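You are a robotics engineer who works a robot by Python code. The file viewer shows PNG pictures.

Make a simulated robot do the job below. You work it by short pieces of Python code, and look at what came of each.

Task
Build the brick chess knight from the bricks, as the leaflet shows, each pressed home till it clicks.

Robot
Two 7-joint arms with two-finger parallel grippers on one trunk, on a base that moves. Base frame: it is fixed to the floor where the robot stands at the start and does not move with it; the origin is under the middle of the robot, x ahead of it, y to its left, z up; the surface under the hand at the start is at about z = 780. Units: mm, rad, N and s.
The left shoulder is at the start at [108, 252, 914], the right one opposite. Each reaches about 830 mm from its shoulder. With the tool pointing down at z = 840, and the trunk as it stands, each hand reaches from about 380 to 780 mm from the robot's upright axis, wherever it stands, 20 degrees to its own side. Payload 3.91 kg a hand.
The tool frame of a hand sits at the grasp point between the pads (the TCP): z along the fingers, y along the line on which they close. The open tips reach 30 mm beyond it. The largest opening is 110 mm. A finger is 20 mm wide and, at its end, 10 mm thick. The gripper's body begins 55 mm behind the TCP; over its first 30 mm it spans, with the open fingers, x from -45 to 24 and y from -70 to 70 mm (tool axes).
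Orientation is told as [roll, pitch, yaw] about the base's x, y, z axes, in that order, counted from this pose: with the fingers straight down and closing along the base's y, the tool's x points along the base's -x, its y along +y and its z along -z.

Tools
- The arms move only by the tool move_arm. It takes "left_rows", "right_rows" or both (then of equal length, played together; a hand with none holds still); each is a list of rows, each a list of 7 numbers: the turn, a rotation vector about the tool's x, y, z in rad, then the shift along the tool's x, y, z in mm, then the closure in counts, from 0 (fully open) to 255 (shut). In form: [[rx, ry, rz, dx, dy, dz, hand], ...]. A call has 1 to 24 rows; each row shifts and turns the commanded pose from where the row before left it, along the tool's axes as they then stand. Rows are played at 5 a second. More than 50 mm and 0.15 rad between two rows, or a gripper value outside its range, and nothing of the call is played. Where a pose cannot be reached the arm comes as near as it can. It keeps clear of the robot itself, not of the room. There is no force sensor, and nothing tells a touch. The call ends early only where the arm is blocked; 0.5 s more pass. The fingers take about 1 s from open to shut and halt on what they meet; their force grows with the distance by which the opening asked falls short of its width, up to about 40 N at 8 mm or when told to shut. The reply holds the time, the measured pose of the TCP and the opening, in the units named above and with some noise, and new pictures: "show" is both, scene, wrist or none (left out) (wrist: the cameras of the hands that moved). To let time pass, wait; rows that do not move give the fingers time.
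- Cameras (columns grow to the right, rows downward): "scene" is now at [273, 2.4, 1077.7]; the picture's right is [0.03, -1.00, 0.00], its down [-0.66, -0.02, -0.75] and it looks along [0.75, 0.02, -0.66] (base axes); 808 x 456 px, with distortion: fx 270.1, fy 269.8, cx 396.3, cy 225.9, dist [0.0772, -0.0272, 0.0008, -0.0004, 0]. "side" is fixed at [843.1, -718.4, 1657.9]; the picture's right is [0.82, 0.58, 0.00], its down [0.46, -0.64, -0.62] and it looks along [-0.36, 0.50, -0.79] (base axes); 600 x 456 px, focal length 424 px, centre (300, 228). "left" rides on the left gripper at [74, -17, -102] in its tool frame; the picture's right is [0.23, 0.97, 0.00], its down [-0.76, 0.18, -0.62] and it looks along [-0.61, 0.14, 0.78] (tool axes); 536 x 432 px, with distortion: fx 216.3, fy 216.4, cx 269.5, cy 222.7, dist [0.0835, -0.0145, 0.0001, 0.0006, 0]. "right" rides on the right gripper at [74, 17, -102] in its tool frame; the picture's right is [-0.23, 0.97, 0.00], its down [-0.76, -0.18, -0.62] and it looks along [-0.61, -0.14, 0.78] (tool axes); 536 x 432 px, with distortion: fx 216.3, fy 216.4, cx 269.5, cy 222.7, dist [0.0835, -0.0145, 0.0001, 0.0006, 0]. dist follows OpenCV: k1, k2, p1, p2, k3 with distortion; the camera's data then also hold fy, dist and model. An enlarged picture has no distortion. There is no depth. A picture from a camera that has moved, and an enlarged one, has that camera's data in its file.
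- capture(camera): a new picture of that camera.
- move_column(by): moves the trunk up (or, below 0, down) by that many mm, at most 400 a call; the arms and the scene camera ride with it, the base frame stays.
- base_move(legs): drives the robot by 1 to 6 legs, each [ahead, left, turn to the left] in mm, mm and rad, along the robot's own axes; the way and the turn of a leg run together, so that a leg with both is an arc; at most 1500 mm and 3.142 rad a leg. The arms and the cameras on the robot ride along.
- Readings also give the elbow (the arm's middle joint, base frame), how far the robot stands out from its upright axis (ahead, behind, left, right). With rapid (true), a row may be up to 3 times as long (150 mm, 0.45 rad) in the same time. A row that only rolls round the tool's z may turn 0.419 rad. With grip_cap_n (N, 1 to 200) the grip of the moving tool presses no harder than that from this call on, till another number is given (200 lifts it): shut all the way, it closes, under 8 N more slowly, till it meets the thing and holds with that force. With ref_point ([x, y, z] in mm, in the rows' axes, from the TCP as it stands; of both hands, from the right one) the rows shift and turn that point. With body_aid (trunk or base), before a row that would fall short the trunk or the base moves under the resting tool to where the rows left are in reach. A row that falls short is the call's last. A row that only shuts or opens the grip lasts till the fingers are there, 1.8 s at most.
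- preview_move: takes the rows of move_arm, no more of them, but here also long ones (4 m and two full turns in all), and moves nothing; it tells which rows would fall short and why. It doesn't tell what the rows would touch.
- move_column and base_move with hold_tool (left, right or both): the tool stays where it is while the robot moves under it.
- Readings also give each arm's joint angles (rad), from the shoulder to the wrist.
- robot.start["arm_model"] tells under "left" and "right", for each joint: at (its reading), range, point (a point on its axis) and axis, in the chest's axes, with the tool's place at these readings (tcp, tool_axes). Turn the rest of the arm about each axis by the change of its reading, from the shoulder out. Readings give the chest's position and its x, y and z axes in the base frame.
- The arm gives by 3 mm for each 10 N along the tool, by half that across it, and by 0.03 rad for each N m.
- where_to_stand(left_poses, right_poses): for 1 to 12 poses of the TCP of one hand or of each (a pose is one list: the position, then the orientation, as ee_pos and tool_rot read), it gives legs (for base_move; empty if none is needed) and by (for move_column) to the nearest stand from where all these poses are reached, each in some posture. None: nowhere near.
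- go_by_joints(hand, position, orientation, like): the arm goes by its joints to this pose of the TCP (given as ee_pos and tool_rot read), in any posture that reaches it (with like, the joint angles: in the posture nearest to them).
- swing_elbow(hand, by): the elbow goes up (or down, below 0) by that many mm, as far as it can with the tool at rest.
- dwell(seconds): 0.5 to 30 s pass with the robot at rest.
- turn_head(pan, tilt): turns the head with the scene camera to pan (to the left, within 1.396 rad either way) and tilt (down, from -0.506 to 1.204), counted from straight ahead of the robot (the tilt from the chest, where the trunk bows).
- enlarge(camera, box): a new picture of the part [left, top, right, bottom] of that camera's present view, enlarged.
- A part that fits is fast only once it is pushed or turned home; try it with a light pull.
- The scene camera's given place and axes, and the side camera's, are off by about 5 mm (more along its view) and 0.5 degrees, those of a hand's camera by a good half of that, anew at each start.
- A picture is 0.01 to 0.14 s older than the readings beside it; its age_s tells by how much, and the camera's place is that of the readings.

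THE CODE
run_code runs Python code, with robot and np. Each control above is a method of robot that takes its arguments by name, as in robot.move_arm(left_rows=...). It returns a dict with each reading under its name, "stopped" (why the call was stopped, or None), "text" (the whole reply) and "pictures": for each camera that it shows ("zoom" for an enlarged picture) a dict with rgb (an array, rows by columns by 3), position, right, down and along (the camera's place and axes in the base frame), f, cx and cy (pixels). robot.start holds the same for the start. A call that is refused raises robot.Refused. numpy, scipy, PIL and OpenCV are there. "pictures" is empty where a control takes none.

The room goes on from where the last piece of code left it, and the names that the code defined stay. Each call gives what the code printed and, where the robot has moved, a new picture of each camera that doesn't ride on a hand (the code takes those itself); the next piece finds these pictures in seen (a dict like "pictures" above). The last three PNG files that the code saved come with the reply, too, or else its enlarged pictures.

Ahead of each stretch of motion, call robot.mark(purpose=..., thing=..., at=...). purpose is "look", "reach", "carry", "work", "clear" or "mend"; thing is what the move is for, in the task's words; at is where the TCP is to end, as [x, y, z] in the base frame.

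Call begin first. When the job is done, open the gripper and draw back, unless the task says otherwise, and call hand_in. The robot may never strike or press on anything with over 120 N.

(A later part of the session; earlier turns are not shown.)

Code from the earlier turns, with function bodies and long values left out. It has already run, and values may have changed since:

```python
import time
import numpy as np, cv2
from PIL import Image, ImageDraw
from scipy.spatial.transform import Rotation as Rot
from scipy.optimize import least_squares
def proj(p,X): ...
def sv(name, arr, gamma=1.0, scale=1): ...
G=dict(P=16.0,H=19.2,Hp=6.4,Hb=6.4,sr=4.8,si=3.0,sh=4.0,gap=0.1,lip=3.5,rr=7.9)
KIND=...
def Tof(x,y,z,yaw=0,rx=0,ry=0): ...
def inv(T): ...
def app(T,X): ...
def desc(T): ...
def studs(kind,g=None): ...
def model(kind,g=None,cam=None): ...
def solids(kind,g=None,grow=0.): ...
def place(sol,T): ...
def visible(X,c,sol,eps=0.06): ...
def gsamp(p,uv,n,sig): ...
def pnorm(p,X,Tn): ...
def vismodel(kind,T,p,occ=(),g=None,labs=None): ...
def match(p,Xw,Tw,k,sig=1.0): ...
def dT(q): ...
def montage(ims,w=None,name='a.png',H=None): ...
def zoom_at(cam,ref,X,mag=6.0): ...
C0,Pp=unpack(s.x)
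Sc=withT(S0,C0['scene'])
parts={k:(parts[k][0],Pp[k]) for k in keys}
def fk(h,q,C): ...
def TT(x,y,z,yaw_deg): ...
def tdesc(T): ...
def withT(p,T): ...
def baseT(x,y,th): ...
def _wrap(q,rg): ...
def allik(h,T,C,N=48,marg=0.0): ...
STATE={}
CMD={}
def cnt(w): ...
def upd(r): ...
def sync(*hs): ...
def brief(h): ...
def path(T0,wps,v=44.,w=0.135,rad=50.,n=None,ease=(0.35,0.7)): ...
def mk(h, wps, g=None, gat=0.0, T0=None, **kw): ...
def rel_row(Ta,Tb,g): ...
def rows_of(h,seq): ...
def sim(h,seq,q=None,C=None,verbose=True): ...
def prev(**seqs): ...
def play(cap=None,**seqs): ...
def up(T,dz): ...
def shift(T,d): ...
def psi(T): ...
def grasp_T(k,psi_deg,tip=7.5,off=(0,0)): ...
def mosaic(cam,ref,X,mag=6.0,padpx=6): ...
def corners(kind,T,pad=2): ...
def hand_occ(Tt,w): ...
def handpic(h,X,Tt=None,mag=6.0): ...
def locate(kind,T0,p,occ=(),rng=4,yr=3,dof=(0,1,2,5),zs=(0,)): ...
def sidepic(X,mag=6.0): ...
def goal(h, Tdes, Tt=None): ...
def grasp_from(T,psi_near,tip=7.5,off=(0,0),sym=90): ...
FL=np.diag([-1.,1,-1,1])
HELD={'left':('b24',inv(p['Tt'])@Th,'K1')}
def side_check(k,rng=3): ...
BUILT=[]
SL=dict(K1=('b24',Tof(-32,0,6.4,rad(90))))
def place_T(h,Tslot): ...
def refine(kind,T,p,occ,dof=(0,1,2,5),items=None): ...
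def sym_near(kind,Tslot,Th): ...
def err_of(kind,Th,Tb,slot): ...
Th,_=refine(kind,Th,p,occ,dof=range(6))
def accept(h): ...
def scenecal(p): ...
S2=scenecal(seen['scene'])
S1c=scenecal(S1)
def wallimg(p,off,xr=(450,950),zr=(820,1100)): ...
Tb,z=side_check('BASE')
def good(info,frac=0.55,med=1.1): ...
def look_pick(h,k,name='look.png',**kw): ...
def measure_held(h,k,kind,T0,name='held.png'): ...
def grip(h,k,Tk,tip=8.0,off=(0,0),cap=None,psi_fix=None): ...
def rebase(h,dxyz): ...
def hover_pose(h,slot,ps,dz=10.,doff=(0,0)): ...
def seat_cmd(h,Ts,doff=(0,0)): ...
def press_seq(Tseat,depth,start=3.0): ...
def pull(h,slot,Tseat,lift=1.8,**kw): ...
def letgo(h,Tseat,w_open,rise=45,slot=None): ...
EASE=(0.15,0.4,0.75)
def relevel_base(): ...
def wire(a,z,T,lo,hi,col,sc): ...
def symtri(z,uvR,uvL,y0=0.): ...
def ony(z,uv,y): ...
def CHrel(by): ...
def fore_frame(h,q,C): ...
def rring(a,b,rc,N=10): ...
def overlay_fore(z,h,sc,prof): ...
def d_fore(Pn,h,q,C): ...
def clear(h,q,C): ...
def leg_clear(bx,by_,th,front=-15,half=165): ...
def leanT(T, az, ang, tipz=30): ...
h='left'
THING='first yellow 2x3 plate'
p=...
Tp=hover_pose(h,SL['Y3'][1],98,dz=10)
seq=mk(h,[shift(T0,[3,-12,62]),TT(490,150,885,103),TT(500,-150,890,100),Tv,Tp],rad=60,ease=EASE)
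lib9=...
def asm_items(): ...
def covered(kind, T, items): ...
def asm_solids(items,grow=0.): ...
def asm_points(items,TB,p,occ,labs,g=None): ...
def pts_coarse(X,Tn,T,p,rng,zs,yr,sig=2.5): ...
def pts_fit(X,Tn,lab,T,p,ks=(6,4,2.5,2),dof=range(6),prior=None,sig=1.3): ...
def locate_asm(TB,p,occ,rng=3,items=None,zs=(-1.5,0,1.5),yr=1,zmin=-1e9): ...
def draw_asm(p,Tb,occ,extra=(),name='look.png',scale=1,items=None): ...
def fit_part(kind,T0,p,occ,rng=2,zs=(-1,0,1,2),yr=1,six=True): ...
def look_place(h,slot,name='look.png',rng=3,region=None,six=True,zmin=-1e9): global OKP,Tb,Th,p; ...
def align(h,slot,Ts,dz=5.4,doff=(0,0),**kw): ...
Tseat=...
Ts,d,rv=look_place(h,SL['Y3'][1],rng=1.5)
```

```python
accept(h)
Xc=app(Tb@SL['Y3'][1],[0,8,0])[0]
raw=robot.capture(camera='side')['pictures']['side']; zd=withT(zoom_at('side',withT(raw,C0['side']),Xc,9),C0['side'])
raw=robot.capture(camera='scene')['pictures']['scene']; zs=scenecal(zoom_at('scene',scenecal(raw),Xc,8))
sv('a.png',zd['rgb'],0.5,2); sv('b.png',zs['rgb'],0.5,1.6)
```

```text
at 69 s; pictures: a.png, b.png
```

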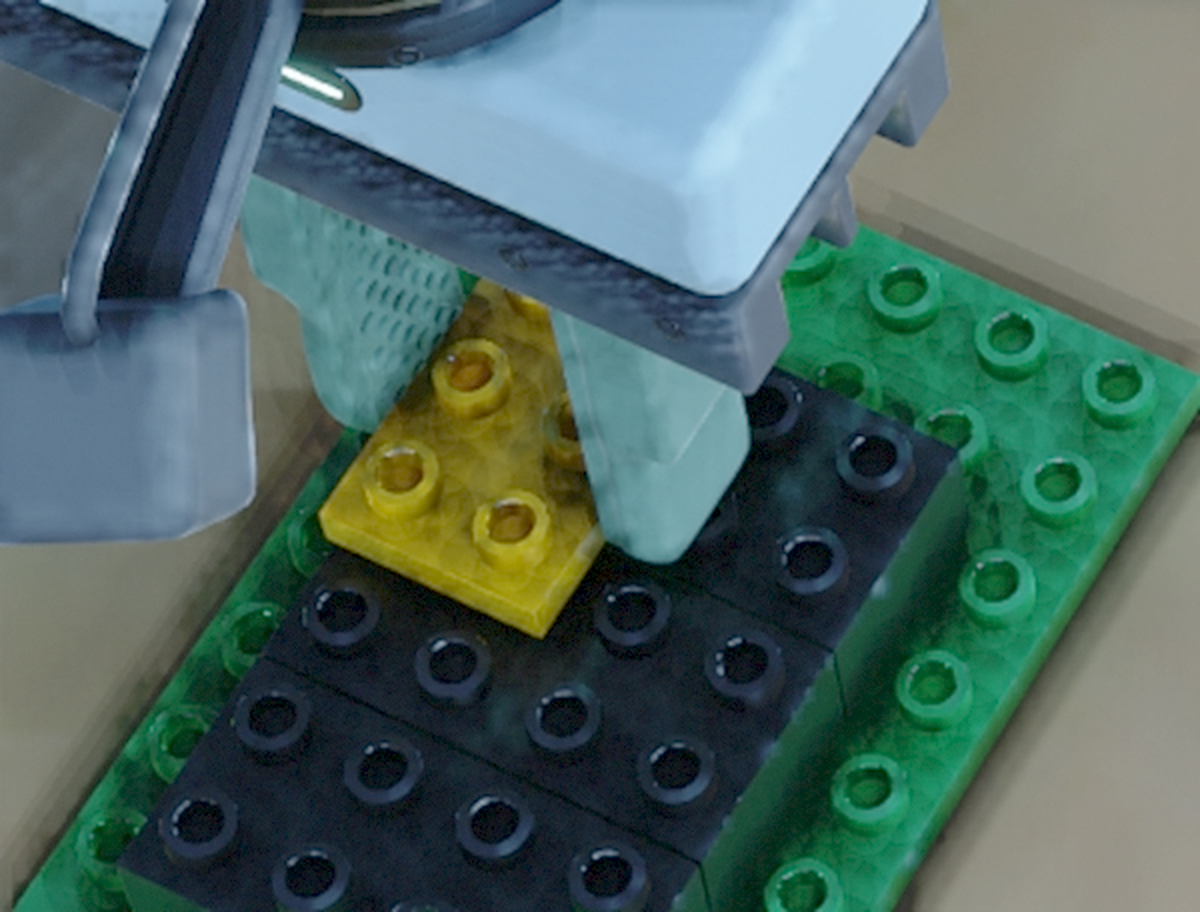

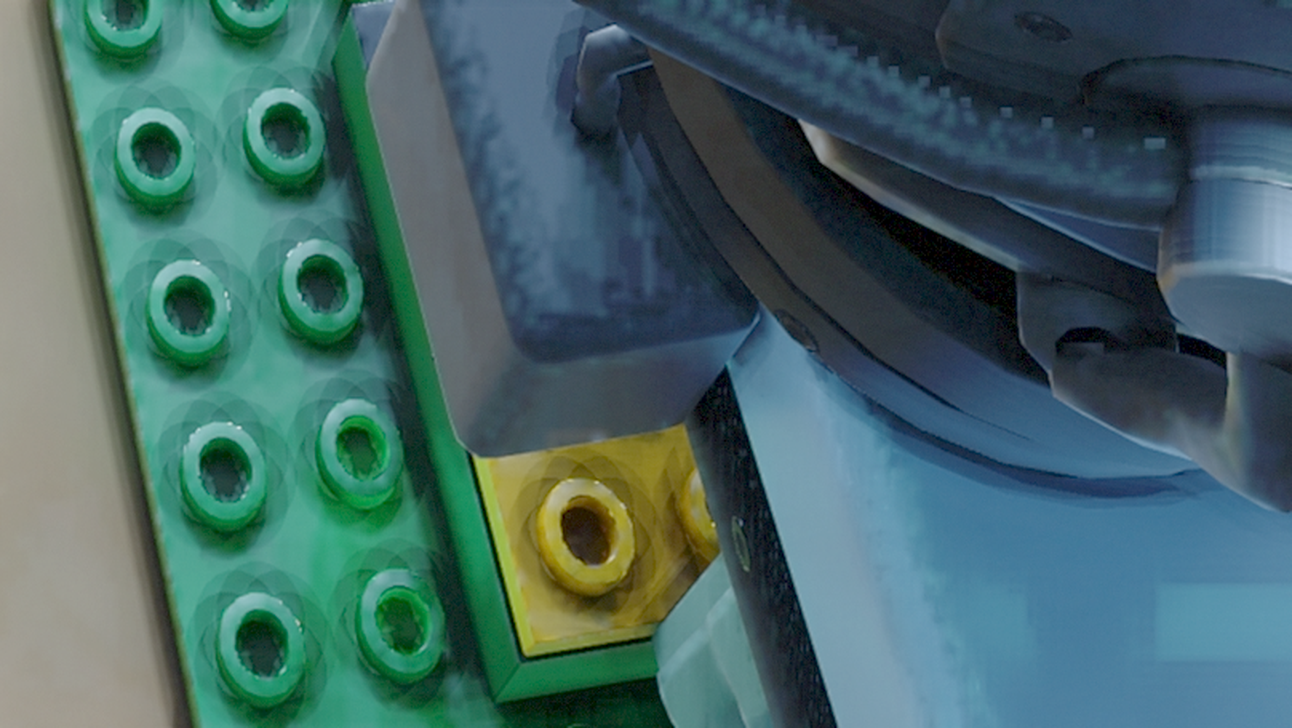

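```python
def look_part(h,kind,slot,T0,name='look.png',rng=2,zs=(-2,-1,0,1),zmin=-1e9,half=(40,36)):
    global Th,Tb,p,OKP
    Tt=STATE[h]; TB=parts['BASE'][1]
    X=app(TB@Tof(*slot[:3,3]),[[x,y,0] for x in(-half[0],half[0]) for y in(-half[1],half[1])])
    p=handpic(h,np.vstack([corners(kind,T0,6),X])); occ=hand_occ(Tt,p['w'])
    Th,info=fit_part(kind,T0,p,occ+place(asm_solids(asm_items()),TB),rng=rng,zs=zs); print('part',info,'in tool',desc(inv(Tt@FL)@Th))
    Tb,i2=locate_asm(TB,p,occ+place(solids(kind,grow=0.6),Th),rng=2,zmin=zmin); print('build',desc(Tb),i2)
    Ts,d,rv=err_of(kind,Th,Tb,slot); print('ERR in plate frame',d,'rot deg',rv); OKP=good(info,0.5) and good(i2,0.5)
    draw_asm(p,Tb,occ,[(kind,Th)],name)
    return Ts,d,rv
Tlast=Th.copy()
play(left=[(up(Tseat,-3),255),(up(Tseat,2.5),255),(up(Tseat,2.5),cnt(39)),(up(Tseat,9),cnt(39)),(up(Tseat,16),cnt(39)),(up(Tseat,16),cnt(10))])
Ts,d,rv=look_part(h,'p23',SL['Y3'][1],Tlast)
```

```text
left t=71.0 stop=None [ 446.33 -413.83  852.94] rpy [ 0.01  0.11 99.25] w=9.3 | vs cmd [ 0.4 -0.7 -0.3] [ 0.14 -0.12  0.04] | q [ 1.97 -0.09 -1.68  1.8  -1.7   1.5   0.49] el [ 519. -115. 1068.] | clr {}
part {'n': 72, 'N': 76, 'med': 0.31, 's': 0.17} in tool xyz [ -0.28   1.03 -45.88]  rx -0.98 ry 0.75 yaw -0.31 deg
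build xyz [ 464.76 -435.21  778.69]  rx -0.09 ry -0.02 yaw -80.69 deg {'n': 573, 'N': 588, 'med': 0.45, 's': 0.126}
ERR in plate frame [0.29 0.19 2.76] rot deg [ 1.06 -0.84 -0.37]
at 71 s; pictures: scene, side, look.png
```

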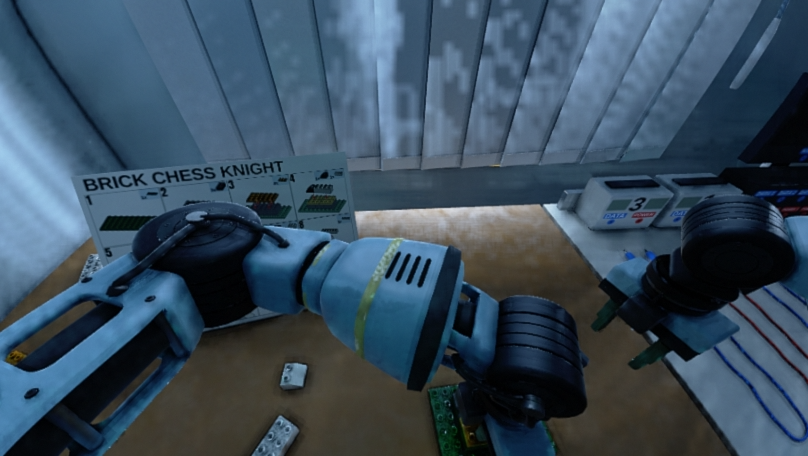

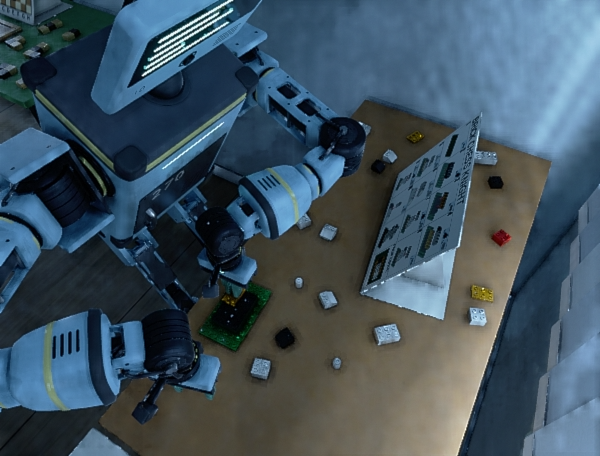

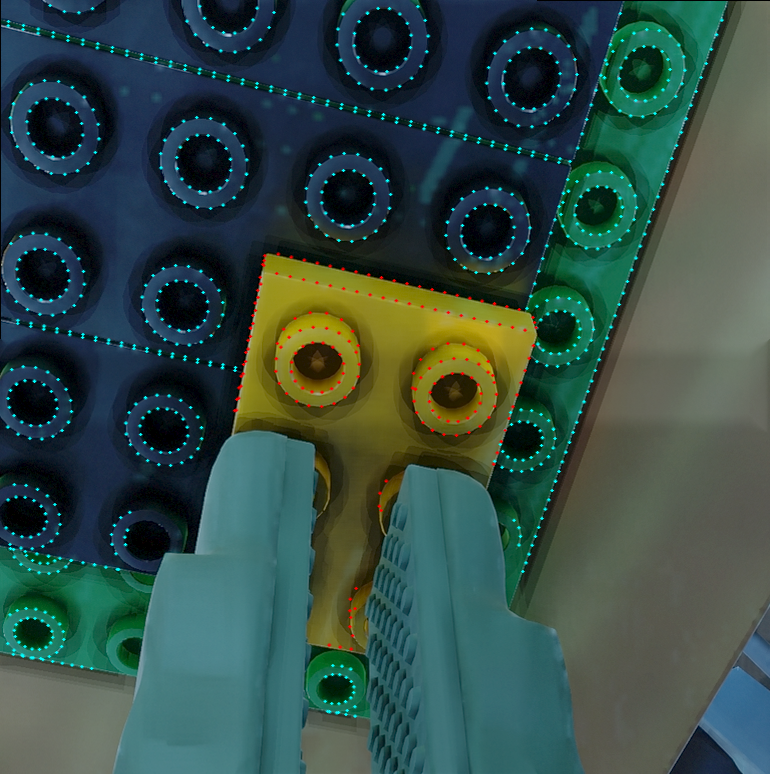

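```python
def fit_part(kind,T0,p,occ,rng=2,zs=(-1,0,1,2),yr=1,six=True):
    T,info=locate(kind,T0,p,occ,rng=rng,yr=yr,zs=zs)
    X,Tn,lab,v=vismodel(kind,T,p,occ,labs=(0,1,3,4,5)); many=(v&(lab<2)).sum()>170
    if many: v&=lab<2
    dof=list(range(6)) if six else [0,1,2,5]
    if kind=='round': dof=[0,1,2]
    T,i2=pts_fit(X[v],Tn[v],lab[v],T,p,ks=(3,2.5,2),dof=dof,prior=0.7 if many else 0.3); i2['s']=info['s']
    return T,i2
parts['BASE']=('base',Tb)
# tool pose with the nominal tips on the stud tops of the seated plate
Ttop=Ts@Tof(0,0,10.2+30); Td=TT(*Ttop[:3,3],psi(STATE[h])); Thome=goal(h,Td); print(tdesc(Thome),tdesc(CMD[h]))
g=cnt(10)
play(left=[(up(Thome,z),g) for z in(5,1,-3,-7,-10.5,-13)])
Ts,d,rv=look_part(h,'p23',SL['Y3'][1],Ts,zs=(-1,0,1,2,3))
```

```text
[ 444.39 -413.83  844.17] rpy [ 0.14  0.12 99.29] [ 445.55 -413.56  852.6 ] rpy [ 0.16  0.23 99.29]
left t=72.4 stop=None [ 445.55 -413.59  845.91] rpy [-0.13  0.47 99.2 ] w=9.4 | vs cmd [ -0.   -1.1 -14.7] [0.27 0.35 0.09] | q [ 1.96 -0.09 -1.69  1.79 -1.72  1.49  0.49] el [ 519. -114. 1066.] | clr {}
part {'n': 152, 'N': 159, 'med': 0.3, 's': 0.185} in tool xyz [ -0.27   0.67 -42.01]  rx -0.03 ry -0.66 yaw 0.04 deg
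build xyz [ 464.72 -435.36  778.17]  rx -0.02 ry -0.11 yaw -80.78 deg {'n': 543, 'N': 559, 'med': 0.45, 's': 0.143}
ERR in plate frame [ 0.1  -0.02  0.17] rot deg [0.18 0.3  0.02]
at 72 s; pictures: scene, side, look.png
```

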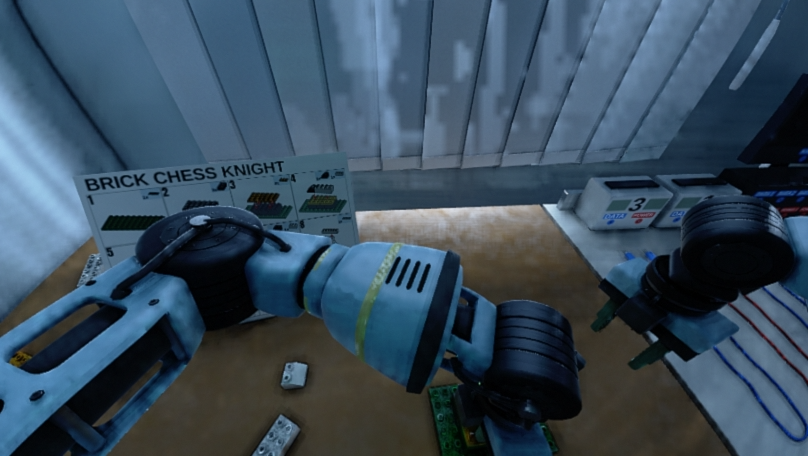

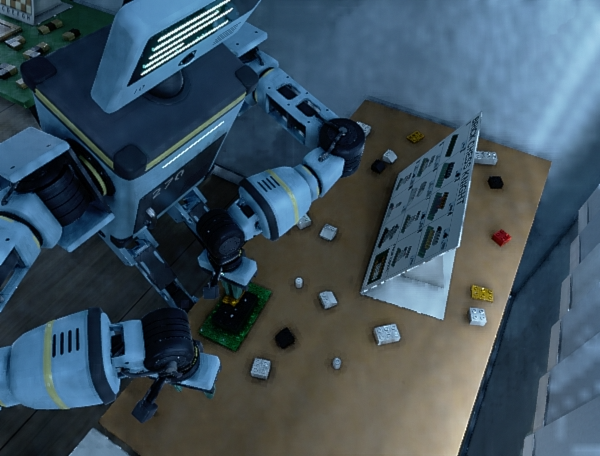

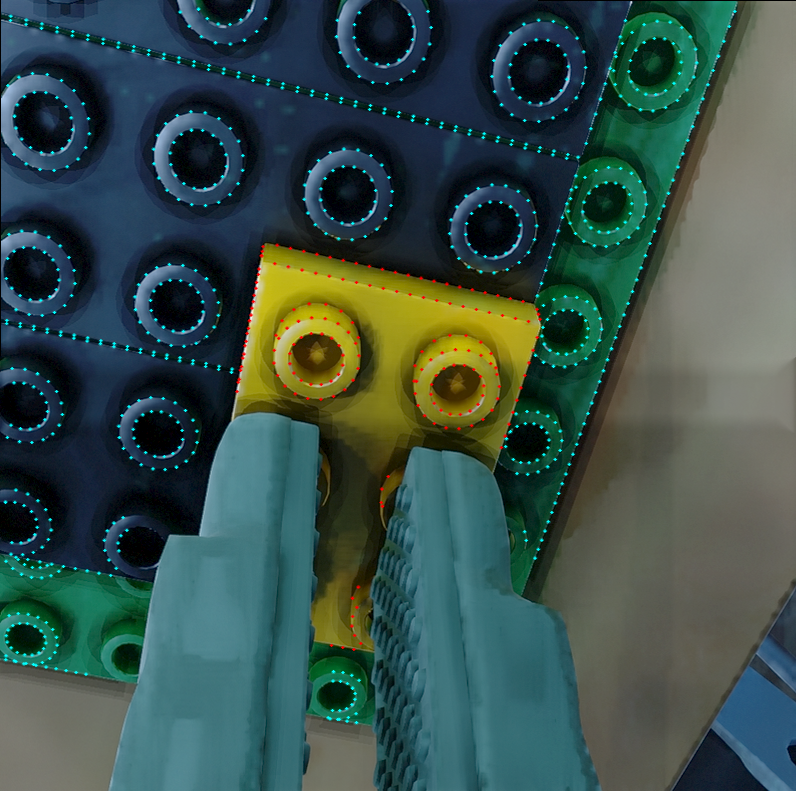

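```python
TIPL=31.8
z=withT(robot.enlarge(camera='side',box=[20,20,350,330])['pictures']['zoom'],C0['side'])
for nm,a,b in(('bumper bottom',(470,868),(808,590)),('bumper top',(462,840),(815,562)),('top corner',(497,605),(985,245))):
    P1,P2=symtri(z,np.array(a)/2.6,np.array(b)/2.6,-304.5); print(nm,P1,P2,app(inv(STATE['C']),[P1,P2]))
def CHrel(by):
    p=np.interp(by,[0,200,270,339],[0.706,0.510,0.40,0.22]); x=np.interp(by,[0,200,270,339],[95,53,38,20]); z=908+by+20*np.sin(p)
    return Tof(x,0,z,0,0,p)
t=time.time(); out=[]
for by in(200,240,280):
  fr=np.interp(by,[200,280],[-40,-15])
  for th in(-0.15,-0.3,-0.45):
    for y in(-200,-260,-320):
        x=max(xx for xx in range(100,420,5) if leg_clear(xx,y,th,front=fr)>30)
        Cc=baseT(x,y,th)@CHrel(by)
        row=[]
        for lean in(-6,0,6,12):
            T=parts['Y4'][1]; Tt=leanT(TT(T[0,3]-1,T[1,3]+1,812,199),19,lean); best=(-999,None)
            for q in allik('left',Tt,Cc,90,0.05):
                if q[1]>1.55 or q[5]<0 or q[2]>-1.8: continue
                c=clear('left',q,Cc)
                if c['self']>10 and c['leaf']>best[0]: best=(c['leaf'],q)
            row.append(best)
        out.append((by,th,x,y,[round(b[0]) for b in row],row[1][1]))
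for o in out: print(o)
print(time.time()-t)
```

```text
bumper bottom [ 113.88 -466.38  782.19] [ 116.37 -142.64  780.12] [[ 112.39 -163.33 -318.36]
 [ 114.58  160.41 -319.16]]
bumper top [ 126.05 -466.38  822.66] [ 131.72 -142.69  817.81] [[ 103.29 -163.34 -277.09]
 [ 109.61  160.37 -278.77]]
top corner [ 320.42 -472.79 1152.04] [ 321.22 -136.21 1151.21] [[ 112.49 -169.48  105.26]
 [ 112.56  167.1   104.71]]
(200, -0.15, 330, -200, [8, 24, 38, 49], array([ 2.44,  0.44, -2.49,  1.6 , -1.15,  0.85,  1.32]))
(200, -0.15, 335, -260, [3, 19, 33, 45], array([ 2.45,  0.62, -2.47,  1.66, -1.27,  0.9 ,  1.28]))
(200, -0.15, 340, -320, [-3, 13, 26, 36], array([ 2.48,  0.77, -2.5 ,  1.7 , -1.31,  0.92,  1.18]))
(200, -0.3, 310, -200, [9, 25, 40, 52], array([ 2.46,  0.69, -2.48,  1.68, -1.29,  0.9 ,  1.38]))
(200, -0.3, 315, -260, [2, 19, 32, 45], array([ 2.47,  0.88, -2.46,  1.73, -1.39,  0.97,  1.32]))
(200, -0.3, 320, -320, [-7, 8, 22, 35], array([ 2.52,  1.04, -2.5 ,  1.75, -1.43,  1.  ,  1.2 ]))
(200, -0.45, 290, -200, [8, 24, 38, 52], array([ 2.49,  0.96, -2.48,  1.74, -1.41,  0.98,  1.41]))
(200, -0.45, 295, -260, [-2, 13, 27, 40], array([ 2.51,  1.16, -2.45,  1.79, -1.5 ,  1.06,  1.31]))
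(200, -0.45, 300, -320, [-20, -5, 13, 25], array([ 2.46,  1.36, -2.34,  1.79, -1.58,  1.17,  1.18]))
(240, -0.15, 320, -200, [7, 22, 36, 46], array([ 2.27,  0.4 , -2.49,  1.46, -1.14,  0.82,  1.26]))
(240, -0.15, 325, -260, [5, 18, 31, 42], array([ 2.27,  0.57, -2.45,  1.53, -1.26,  0.86,  1.22]))
(240, -0.15, 330, -320, [-3, 13, 25, 36], array([ 2.28,  0.72, -2.47,  1.56, -1.3 ,  0.87,  1.13]))
(240, -0.3, 300, -200, [8, 24, 38, 49], array([ 2.27,  0.64, -2.46,  1.55, -1.28,  0.86,  1.33]))
(240, -0.3, 305, -260, [4, 20, 33, 45], array([ 2.31,  0.79, -2.5 ,  1.61, -1.33,  0.86,  1.26]))
(240, -0.3, 310, -320, [-5, 10, 25, 37], array([ 2.29,  0.98, -2.43,  1.63, -1.43,  0.94,  1.16]))
(240, -0.45, 275, -200, [7, 23, 37, 49], array([ 2.31,  0.87, -2.49,  1.6 , -1.35,  0.89,  1.34]))
(240, -0.45, 280, -260, [-1, 15, 28, 43], array([ 2.31,  1.07, -2.44,  1.64, -1.45,  0.96,  1.26]))
(240, -0.45, 285, -320, [-10, 4, 17, 33], array([ 2.34,  1.22, -2.44,  1.65, -1.49,  1.  ,  1.14]))
(280, -0.15, 305, -200, [3, 17, 28, 37], array([ 2.06,  0.35, -2.45,  1.27, -1.12,  0.83,  1.17]))
(280, -0.15, 310, -260, [1, 15, 27, 36], array([ 2.08,  0.49, -2.47,  1.34, -1.17,  0.81,  1.11]))
(280, -0.15, 315, -320, [-3, 10, 23, 33], array([ 2.09,  0.63, -2.47,  1.38, -1.22,  0.81,  1.03]))
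(280, -0.3, 285, -200, [6, 20, 33, 43], array([ 2.09,  0.56, -2.47,  1.36, -1.19,  0.81,  1.22]))
(280, -0.3, 290, -260, [3, 18, 31, 40], array([ 2.11,  0.71, -2.5 ,  1.43, -1.25,  0.8 ,  1.16]))
(280, -0.3, 295, -320, [-2, 12, 24, 34], array([ 2.12,  0.86, -2.49,  1.45, -1.3 ,  0.82,  1.07]))
(280, -0.45, 265, -200, [7, 22, 36, 46], array([ 2.12,  0.79, -2.49,  1.44, -1.28,  0.81,  1.26]))
(280, -0.45, 270, -260, [1, 18, 31, 41], array([ 2.15,  0.94, -2.51,  1.49, -1.33,  0.82,  1.18]))
(280, -0.45, 275, -320, [-6, 10, 23, 36], array([ 2.16,  1.1 , -2.5 ,  1.51, -1.38,  0.85,  1.07]))
14.708581924438477
at 72 s; pictures: 440_zoom.png
```

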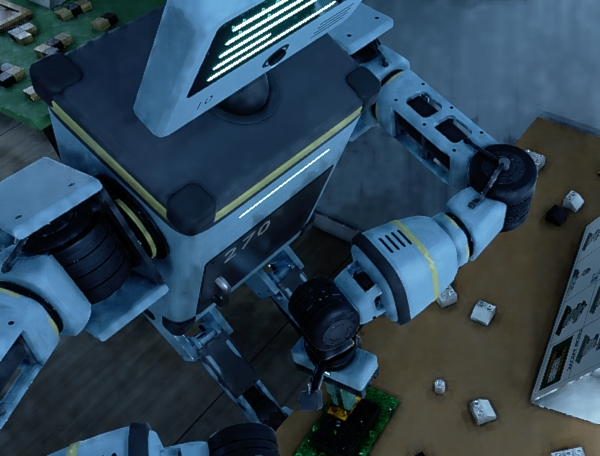

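```python
Snow=scenecal(seen['scene'])
ims=[]
for q in(S1c,S2,Sc):
    a=((q['rgb']/255.)**0.6*255).astype(np.uint8); a=cv2.resize(a[60:260,250:720],None,fx=3,fy=3,interpolation=cv2.INTER_CUBIC); ims.append(a)
montage(ims[:2],w=1,name='a.png')
def backimg(p,x0,yr=(-600,200),zr=(760,1150)):
    Y,Z=np.meshgrid(np.arange(yr[1],yr[0],-1.5),np.arange(zr[1],zr[0],-1.5)); P=np.stack([x0-0.085*Y.ravel(),Y.ravel(),Z.ravel()],1)
    uv=proj(p,P); return cv2.remap(p['rgb'],uv[:,0].reshape(Y.shape).astype(np.float32),uv[:,1].reshape(Y.shape).astype(np.float32),cv2.INTER_LINEAR)
def hp(a): a=np.log(a.astype(np.float32).mean(2)+5); return cv2.GaussianBlur(a,(0,0),1)-cv2.GaussianBlur(a,(0,0),6)
print(' '.join('%d:%.2f'%(x0,np.corrcoef(hp(backimg(S1c,x0,(-650,-330),(930,1150))).ravel(),hp(backimg(S2,x0,(-650,-330),(930,1150))).ravel())[0,1]) for x0 in range(960,1200,8)))
```

```text
960:-0.08 968:-0.15 976:-0.21 984:-0.25 992:-0.21 1000:-0.12 1008:0.07 1016:0.40 1024:0.68 1032:0.62 1040:0.25 1048:-0.08 1056:-0.24 1064:-0.32 1072:-0.32 1080:-0.25 1088:-0.14 1096:-0.04 1104:0.04 1112:0.07 1120:0.07 1128:0.06 1136:0.05 1144:0.02 1152:0.00 1160:-0.03 1168:-0.08 1176:-0.11 1184:-0.10 1192:-0.09
at 72 s; pictures: a.png
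```

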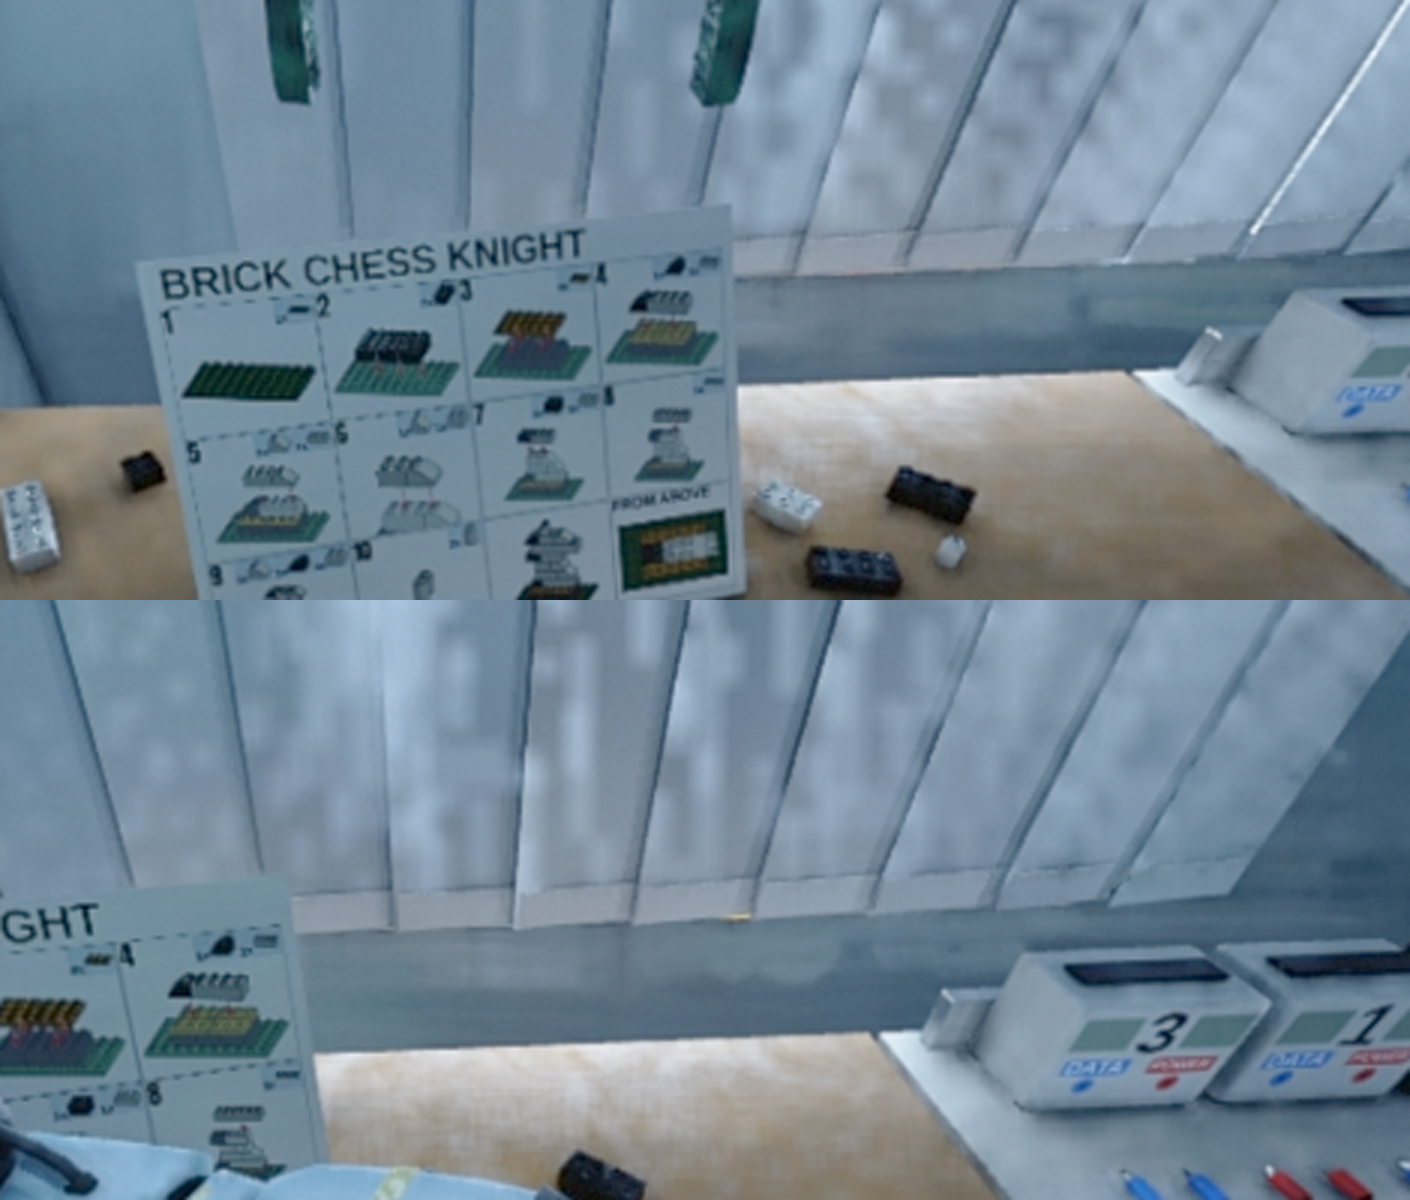

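```python
def d_wall(P): return np.minimum((466+0.085*(P[:,0]-330))-P[:,1], 1024-0.085*P[:,1]-P[:,0])
GRIP=np.array([[0,0,-75,25],[0,45,-72,25],[0,-45,-72,25],[-25,0,-80,24],[0,30,-100,30],[0,-30,-100,30],[0,0,-135,42],[50,0,-120,20],[80,0,-112,24]],float)
CHB=inv(baseT(*STATE['r']['robot x, y, heading']))@STATE['C']
Ty4,z=side_check('Y4')
Tg=leanT(TT(Ty4[0,3]-1,Ty4[1,3]+1,812,199),19,5); print(tdesc(Tg))
for F in[(280,-160,-0.2),(290,-200,-0.15),(275,-200,-0.25),(295,-150,-0.1),(260,-150,-0.3),(265,-100,-0.25)]:
    Cc=baseT(*F)@CHB; print(F,'belly',round(leg_clear(*F,front=0,half=175)))
    for zz in(1110,950,860,812):
        Tt=up(Tg,zz-812); best=(-999,None,None)
        L_=[(clear('left',q,Cc),q) for q in allik('left',Tt,Cc,120,0.05) if q[1]<1.55 and q[5]>0 and q[2]<0]
        L_=sorted(L_,key=lambda a:a[1][2])
        print('   z',zz,' | '.join('q3 %.2f el %d leaf %d self %d'%(q[2],fk('left',q,Cc)[1][3][2],c['leaf'],c['self']) for c,q in L_[:13:4]),'wall',int(L_[0][0]['wall']),L_[0][1])
```

```text
side Y4 xyz [904.84 -68.42 777.  ]  rx 0.00 ry 0.00 yaw 19.01 deg {'n': 407, 'N': 429, 'med': 0.34, 'g': {}, 's': 0.224} moved [-0. -0.  0.]
[906.31 -66.57 811.89] rpy [   0.   -5. -161.]
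(280, -160, -0.2) belly 32
   z 1110 q3 -2.47 el 1309 leaf 151 self 138 | q3 -2.27 el 1288 leaf 151 self 159 | q3 -2.05 el 1265 leaf 151 self 177 | q3 -1.82 el 1238 leaf 135 self 189 wall 12 [ 2.83  0.29 -2.47  1.11 -0.59  1.51  0.94]
   z 950 q3 -2.51 el 1252 leaf 46 self 164 | q3 -2.30 el 1226 leaf 46 self 188 | q3 -2.08 el 1196 leaf 46 self 208 | q3 -1.85 el 1162 leaf 46 self 225 wall 12 [ 2.64  0.35 -2.51  1.31 -0.72  1.17  1.02]
   z 860 q3 -2.51 el 1203 leaf 39 self 172 | q3 -2.30 el 1177 leaf 39 self 197 | q3 -2.08 el 1147 leaf 36 self 219 | q3 -1.85 el 1113 leaf 13 self 227 wall 12 [ 2.47  0.34 -2.51  1.3  -0.81  1.03  1.05]
   z 812 q3 -2.47 el 1168 leaf 22 self 182 | q3 -2.27 el 1142 leaf 20 self 207 | q3 -2.04 el 1113 leaf 13 self 220 | q3 -1.81 el 1081 leaf -18 self 229 wall 12 [ 2.35  0.35 -2.47  1.26 -0.88  0.98  1.07]
(290, -200, -0.15) belly 33
   z 1110 q3 -2.48 el 1312 leaf 151 self 144 | q3 -2.28 el 1291 leaf 151 self 166 | q3 -2.06 el 1266 leaf 151 self 184 | q3 -1.83 el 1239 leaf 143 self 196 wall 12 [ 2.85  0.31 -2.48  1.14 -0.59  1.51  0.89]
   z 950 q3 -2.47 el 1250 leaf 46 self 176 | q3 -2.26 el 1222 leaf 46 self 199 | q3 -2.03 el 1189 leaf 46 self 219 | q3 -1.79 el 1154 leaf 46 self 230 wall 12 [ 2.63  0.39 -2.47  1.35 -0.78  1.18  1.  ]
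   z 860 q3 -2.47 el 1200 leaf 37 self 183 | q3 -2.26 el 1173 leaf 36 self 208 | q3 -2.04 el 1141 leaf 31 self 225 | q3 -1.79 el 1106 leaf 7 self 233 wall 12 [ 2.46  0.39 -2.47  1.34 -0.87  1.04  1.03]
   z 812 q3 -2.49 el 1172 leaf 20 self 186 | q3 -2.28 el 1146 leaf 17 self 211 | q3 -2.06 el 1115 leaf 11 self 223 | q3 -1.82 el 1082 leaf -14 self 233 wall 12 [ 2.37  0.37 -2.49  1.3  -0.89  0.97  1.02]
(275, -200, -0.25) belly 33
   z 1110 q3 -2.47 el 1306 leaf 151 self 188 | q3 -2.25 el 1282 leaf 151 self 209 | q3 -2.01 el 1254 leaf 150 self 225 | q3 -1.76 el 1224 leaf 126 self 234 wall 12 [ 2.88  0.47 -2.47  1.21 -0.69  1.53  0.94]
   z 950 q3 -2.50 el 1249 leaf 46 self 212 | q3 -2.28 el 1219 leaf 46 self 235 | q3 -2.03 el 1184 leaf 46 self 247 | q3 -1.76 el 1147 leaf 46 self 252 wall 12 [ 2.67  0.53 -2.5   1.4  -0.83  1.19  1.03]
   z 860 q3 -2.50 el 1201 leaf 39 self 218 | q3 -2.28 el 1172 leaf 37 self 237 | q3 -2.03 el 1138 leaf 32 self 247 | q3 -1.76 el 1101 leaf 2 self 255 wall 12 [ 2.49  0.53 -2.5   1.39 -0.92  1.04  1.05]
   z 812 q3 -2.51 el 1174 leaf 22 self 218 | q3 -2.29 el 1146 leaf 19 self 235 | q3 -2.05 el 1114 leaf 12 self 246 | q3 -1.78 el 1079 leaf -18 self 255 wall 12 [ 2.39  0.51 -2.51  1.35 -0.94  0.96  1.05]
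(295, -150, -0.1) belly 31
   z 1110 q3 -2.49 el 1307 leaf 151 self 88 | q3 -2.29 el 1291 leaf 151 self 110 | q3 -2.09 el 1271 leaf 151 self 128 | q3 -1.88 el 1249 leaf 146 self 142 wall 12 [ 2.81  0.12 -2.49  1.01 -0.48  1.52  0.89]
   z 950 q3 -2.47 el 1248 leaf 46 self 124 | q3 -2.28 el 1225 leaf 46 self 147 | q3 -2.07 el 1198 leaf 46 self 166 | q3 -1.86 el 1167 leaf 46 self 184 wall 12 [ 2.6   0.19 -2.47  1.23 -0.66  1.18  1.  ]
   z 860 q3 -2.48 el 1197 leaf 37 self 134 | q3 -2.29 el 1174 leaf 37 self 158 | q3 -2.08 el 1146 leaf 34 self 181 | q3 -1.87 el 1116 leaf 16 self 201 wall 12 [ 2.44  0.18 -2.48  1.22 -0.75  1.05  1.03]
   z 812 q3 -2.50 el 1167 leaf 19 self 140 | q3 -2.30 el 1145 leaf 18 self 165 | q3 -2.10 el 1119 leaf 14 self 188 | q3 -1.89 el 1089 leaf -9 self 202 wall 12 [ 2.34  0.16 -2.5   1.18 -0.77  0.98  1.02]
(260, -150, -0.3) belly 37
   z 1110 q3 -2.50 el 1306 leaf 151 self 169 | q3 -2.28 el 1284 leaf 151 self 190 | q3 -2.05 el 1259 leaf 146 self 206 | q3 -1.81 el 1231 leaf 130 self 217 wall 12 [ 2.85  0.4  -2.5   1.13 -0.64  1.52  0.97]
   z 950 q3 -2.47 el 1243 leaf 46 self 201 | q3 -2.25 el 1214 leaf 46 self 223 | q3 -2.01 el 1181 leaf 46 self 238 | q3 -1.75 el 1146 leaf 46 self 243 wall 12 [ 2.63  0.49 -2.47  1.33 -0.82  1.21  1.07]
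   z 860 q3 -2.47 el 1194 leaf 40 self 208 | q3 -2.25 el 1166 leaf 38 self 229 | q3 -2.01 el 1134 leaf 33 self 239 | q3 -1.74 el 1099 leaf 0 self 246 wall 12 [ 2.46  0.49 -2.47  1.32 -0.9   1.06  1.1 ]
   z 812 q3 -2.48 el 1166 leaf 23 self 210 | q3 -2.26 el 1140 leaf 21 self 227 | q3 -2.02 el 1109 leaf 9 self 238 | q3 -1.76 el 1076 leaf -23 self 246 wall 12 [ 2.36  0.47 -2.48  1.28 -0.92  0.99  1.09]
(265, -100, -0.25) belly 35
   z 1110 q3 -2.49 el 1299 leaf 151 self 113 | q3 -2.29 el 1283 leaf 151 self 133 | q3 -2.08 el 1263 leaf 145 self 149 | q3 -1.86 el 1241 leaf 131 self 161 wall 12 [ 2.78  0.2  -2.49  0.97 -0.53  1.54  0.96]
   z 950 q3 -2.47 el 1240 leaf 46 self 148 | q3 -2.27 el 1216 leaf 46 self 170 | q3 -2.05 el 1189 leaf 46 self 188 | q3 -1.83 el 1158 leaf 46 self 205 wall 12 [ 2.58  0.28 -2.47  1.2  -0.7   1.21  1.07]
   z 860 q3 -2.47 el 1190 leaf 39 self 159 | q3 -2.27 el 1166 leaf 39 self 182 | q3 -2.05 el 1138 leaf 37 self 203 | q3 -1.82 el 1108 leaf 8 self 214 wall 12 [ 2.42  0.27 -2.47  1.19 -0.79  1.07  1.09]
   z 812 q3 -2.48 el 1159 leaf 21 self 164 | q3 -2.28 el 1137 leaf 21 self 187 | q3 -2.07 el 1111 leaf 11 self 206 | q3 -1.84 el 1083 leaf -16 self 214 wall 12 [ 2.32  0.26 -2.48  1.14 -0.8   1.01  1.08]
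at 72 s; pictures: 442_zoom.png
```

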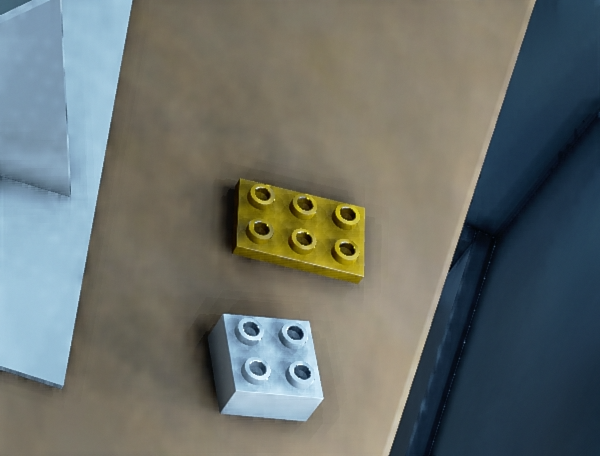

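```python
robot.mark(purpose='clear',thing=THING,at=[445,-414,880])
play(left=[(up(Thome,-5),cnt(10)),(up(Thome,5),cnt(10)),(up(Thome,20),cnt(46)),(up(Thome,32),cnt(46))])
Ts,d,rv=look_part(h,'p23',SL['Y3'][1],Ts,zs=(-1,0,1,2,3))
Thigh=leanT(TT(607,-64,1120,199+15),199+15-180,4)
seq=mk(h,[TT(480,-350,960,120),Thigh],rad=60,ease=EASE); Q=sim(h,seq); prev(left=seq)
```

```text
left t=73.8 stop=None [ 444.   -413.37  876.94] rpy [-0.01  0.23 99.18] w=46.5 | vs cmd [-0.5  0.3 -0.8] [0.15 0.11 0.12] | q [ 2.   -0.09 -1.63  1.81 -1.66  1.53  0.5 ] el [ 521. -115. 1076.] | clr {}
part {'n': 203, 'N': 216, 'med': 0.24, 's': 0.183} in tool xyz [ -0.54   0.1  -72.11]  rx -0.32 ry -0.09 yaw -0.00 deg
build xyz [ 463.58 -435.16  779.04]  rx -0.11 ry -0.03 yaw -80.81 deg {'n': 706, 'N': 736, 'med': 0.4, 's': 0.144}
ERR in plate frame [0.2  0.02 0.19] rot deg [ 0.44 -0.11 -0.02]
 sim left rows 19 err 0.0 jm 0.06 {'leaf': 153, 'wall': 256, 'table': 234, 'self': 60} q [ 2.39  0.78 -1.39  1.67 -1.22  1.94  1.58] el [ 433.  160. 1190.]
 preview: every row is in reach
at 74 s; pictures: scene, side, look.png
```

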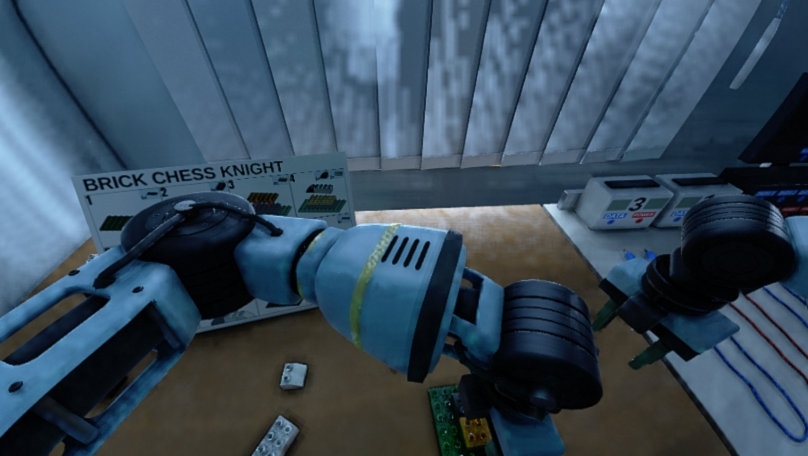

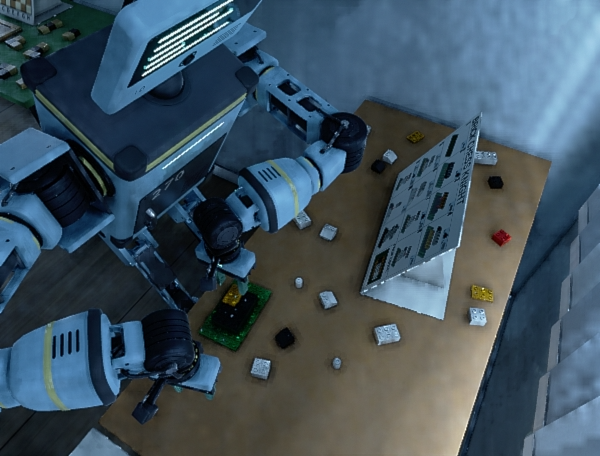

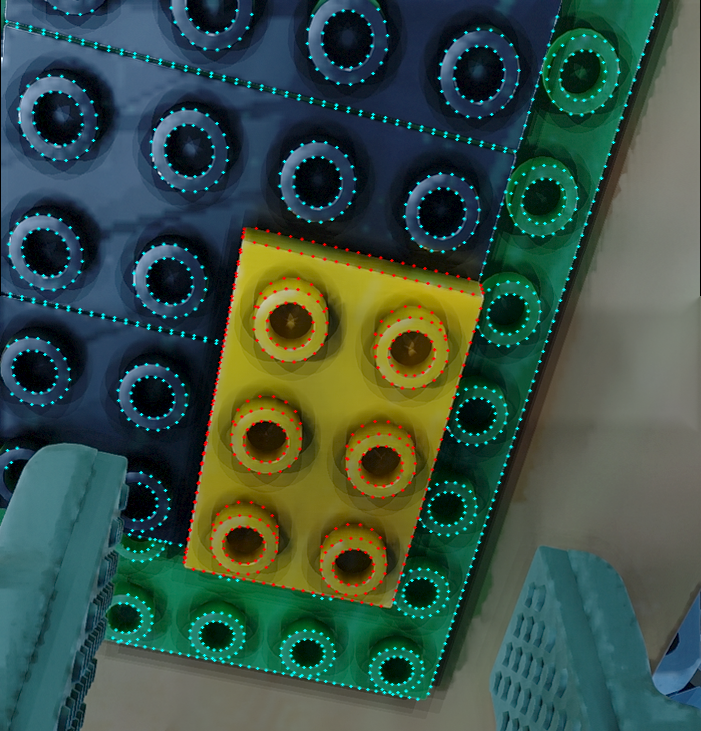

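```python
BUILT.append(('p23',SL['Y3'][1],'Y3')); parts.pop('Y3'); HELD[h]=None; parts['BASE']=('base',Tb); relevel_base()
THING='yellow 2x3 plate behind the leaflet'
robot.mark(purpose='reach',thing=THING,at=[905,-68,812])
play(left=seq)
def drive(x,y,th):
    b=STATE['r']['robot x, y, heading']; B0=baseT(*b); D=inv(B0)@baseT(x,y,th); t_=th-b[2]
    V=np.eye(2) if abs(t_)<1e-4 else np.array([[np.sin(t_),-(1-np.cos(t_))],[1-np.cos(t_),np.sin(t_)]])/t_
    a,l=np.linalg.solve(V,D[:2,3]); rel={h_:inv(B0)@CMD[h_] for h_ in CMD}
    r=robot.base_move(legs=[[float(a),float(l),float(t_)]]); upd(r); print('base',r['robot x, y, heading'],r['stopped'],r['chest position'],'t',r['t'])
    sync()
    for h_ in('left','right'): brief(h_)
    return r
r=drive(268,-175,-0.26)
```

```text
left t=77.9 stop=None [ 609.12  -61.4  1119.27] rpy [   0.21   -4.01 -145.91] w=46.5 | vs cmd [ 1.2 -1.   0.6] [-0.22 -0.01 -0.09] | q [ 2.5   0.8  -1.54  1.68 -1.16  1.86  1.55] el [ 424.  166. 1210.] | clr {}
base [271.5, -175.9, -0.256] None [320.2, -189.7, 1118.0] t 80.2
left t=80.2 stop=None [ 803.61  -64.94 1118.97] rpy [   0.23   -3.91 -160.62] w=46.5 | vs cmd [0. 0. 0.] [0. 0. 0.] | q [ 2.5   0.8  -1.54  1.68 -1.16  1.86  1.55] el [ 679.  199. 1212.] | clr {}
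right t=80.2 stop=None [ 598.98 -593.82  895.1 ] rpy [ 0.21  0.05 98.17] w=48.3 | vs cmd [0. 0. 0.] [0. 0. 0.] | q [ 2.28  1.18 -1.88  2.13  1.57 -1.43 -1.03] el [ 347. -763. 1130.] | clr {}
at 80 s; pictures: scene, side
```

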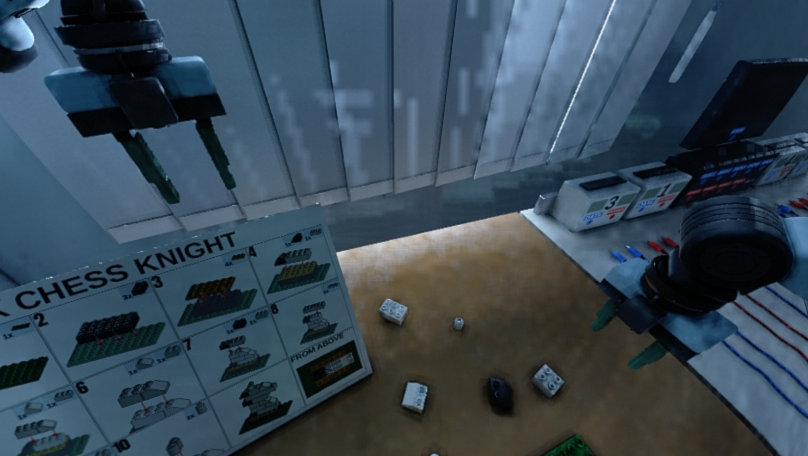

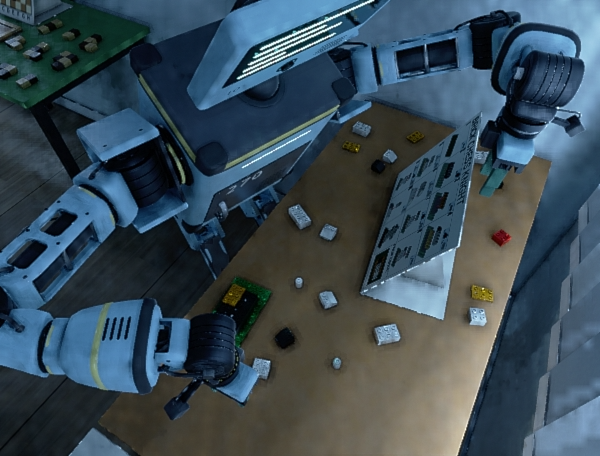

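```python
Tg=leanT(TT(Ty4[0,3]-1,Ty4[1,3]+1,812.5,199),19,4)
seq=mk(h,[shift(up(Tg,290),[-8,0,0]),up(Tg,120)],rad=70,ease=EASE); Q=sim(h,seq)
for (T,g),q in zip(seq,Q): print(np.round(T[:3,3]),q,{k:int(v) for k,v in clear(h,q,STATE['C']).items()})
seq2=mk(h,[up(Tg,25),Tg],T0=seq[-1][0],v=20)
sim(h,seq2,q=Q[-1])
for q in sorted([q for q in allik(h,seq[-1][0],STATE['C'],90,0.05) if q[1]<1.55 and q[5]>0 and q[2]<-2.0],key=lambda q:q[2])[::2]:
    print(q,np.round(fk(h,q,STATE['C'])[1][3])); sim(h,seq2,q=q)
```

```text
sim left rows 10 err 0.0 jm 0.15 {'leaf': 30, 'wall': 14, 'table': 280, 'self': 190} q [ 2.17  0.71 -1.68  1.39 -1.43  1.56  1.27] el [ 713.  168. 1130.]
[ 809.  -65. 1118.] [ 2.49  0.79 -1.55  1.65 -1.17  1.86  1.53] {'leaf': 113, 'wall': 111, 'table': 309, 'self': 190}
[ 824.  -65. 1115.] [ 2.48  0.77 -1.56  1.6  -1.19  1.86  1.49] {'leaf': 112, 'wall': 96, 'table': 308, 'self': 200}
[ 852.  -66. 1110.] [ 2.46  0.73 -1.57  1.48 -1.23  1.86  1.4 ] {'leaf': 109, 'wall': 68, 'table': 308, 'self': 217}
[ 884.  -66. 1091.] [ 2.42  0.68 -1.59  1.36 -1.28  1.83  1.31] {'leaf': 100, 'wall': 36, 'table': 305, 'self': 235}
[ 898.  -67. 1057.] [ 2.36  0.68 -1.61  1.34 -1.32  1.78  1.27] {'leaf': 85, 'wall': 22, 'table': 299, 'self': 242}
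[ 902.  -67. 1019.] [ 2.31  0.69 -1.63  1.36 -1.35  1.71  1.27] {'leaf': 68, 'wall': 18, 'table': 294, 'self': 245}
[904. -67. 982.] [ 2.25  0.7  -1.65  1.39 -1.38  1.64  1.27] {'leaf': 49, 'wall': 16, 'table': 288, 'self': 247}
[905. -67. 953.] [ 2.21  0.71 -1.67  1.39 -1.41  1.59  1.27] {'leaf': 39, 'wall': 15, 'table': 284, 'self': 248}
[906. -67. 938.] [ 2.18  0.71 -1.68  1.4  -1.42  1.57  1.27] {'leaf': 32, 'wall': 14, 'table': 281, 'self': 248}
[906. -67. 932.] [ 2.17  0.71 -1.68  1.39 -1.43  1.56  1.27] {'leaf': 30, 'wall': 14, 'table': 280, 'self': 248}
 sim left rows 8 err 0.0 jm 0.46 {'leaf': -23, 'wall': 14, 'table': 170, 'self': 249} q [ 1.99  0.67 -1.74  1.34 -1.52  1.35  1.24] el [ 716.  158. 1077.]
[ 2.61  0.51 -2.46  1.39 -0.89  1.16  1.09] [ 700.  122. 1238.]
 sim left rows 8 err 0.0 jm 0.07 {'leaf': 22, 'wall': 14, 'table': 170, 'self': 209} q [ 2.38  0.47 -2.49  1.34 -0.95  0.96  1.1 ] el [ 724.  104. 1175.]
[ 2.54  0.57 -2.31  1.39 -1.01  1.23  1.15] [ 704.  138. 1218.]
 sim left rows 8 err 0.0 jm 0.21 {'leaf': 20, 'wall': 14, 'table': 170, 'self': 224} q [ 2.32  0.53 -2.35  1.34 -1.09  1.03  1.15] el [ 724.  120. 1157.]
[ 2.45  0.63 -2.15  1.39 -1.13  1.32  1.2 ] [ 707.  150. 1196.]
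 sim left rows 8 err 0.0 jm 0.36 {'leaf': 18, 'wall': 14, 'table': 170, 'self': 232} q [ 2.24  0.59 -2.2   1.34 -1.21  1.11  1.19] el [ 723.  134. 1138.]
at 80 s; pictures: none, as the robot has not moved
```

```python
for q in sorted([q for q in allik(h,CMD[h],STATE['C'],90,0.02) if q[1]<1.55 and q[5]>0 and q[2]<-1.5],key=lambda q:q[2])[::2]: print(q,np.round(fk(h,q,STATE['C'])[1][3]))
r=robot.swing_elbow(hand='left',by=85); upd(r); brief(h)
seq=mk(h,[shift(up(Tg,290),[-8,0,0]),up(Tg,60)],rad=70,ease=EASE); Q=sim(h,seq)
seq2=mk(h,[up(Tg,25),Tg],T0=seq[-1][0],v=20); sim(h,seq2,q=Q[-1]); prev(left=seq+seq2)
```

```text
[ 2.93  0.7  -2.17  1.68 -0.89  1.55  1.36] [ 635.  191. 1300.]
[ 2.82  0.75 -1.99  1.68 -0.98  1.64  1.43] [ 650.  198. 1275.]
[ 2.68  0.78 -1.81  1.68 -1.06  1.73  1.48] [ 664.  202. 1248.]
[ 2.54  0.8  -1.61  1.68 -1.14  1.82  1.53] [ 677.  201. 1221.]
left t=81.7 stop=None [ 803.52  -64.71 1119.47] rpy [   0.23   -3.92 -160.57] w=46.5 | vs cmd [-0.1 -0.2 -0.5] [-0.   -0.01 -0.05] | q [ 2.89  0.72 -2.11  1.67 -0.92  1.58  1.39] el [ 641.  193. 1294.] | clr {}
 sim left rows 11 err 0.0 jm 0.09 {'leaf': 40, 'wall': 14, 'table': 230, 'self': 180} q [ 2.38  0.6  -2.23  1.38 -1.14  1.18  1.19] el [ 715.  140. 1176.]
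 sim left rows 5 err 0.0 jm 0.31 {'leaf': 18, 'wall': 14, 'table': 170, 'self': 230} q [ 2.27  0.57 -2.25  1.34 -1.17  1.08  1.18] el [ 723.  130. 1144.]
 preview: every row is in reach
at 82 s; pictures: scene, side
```

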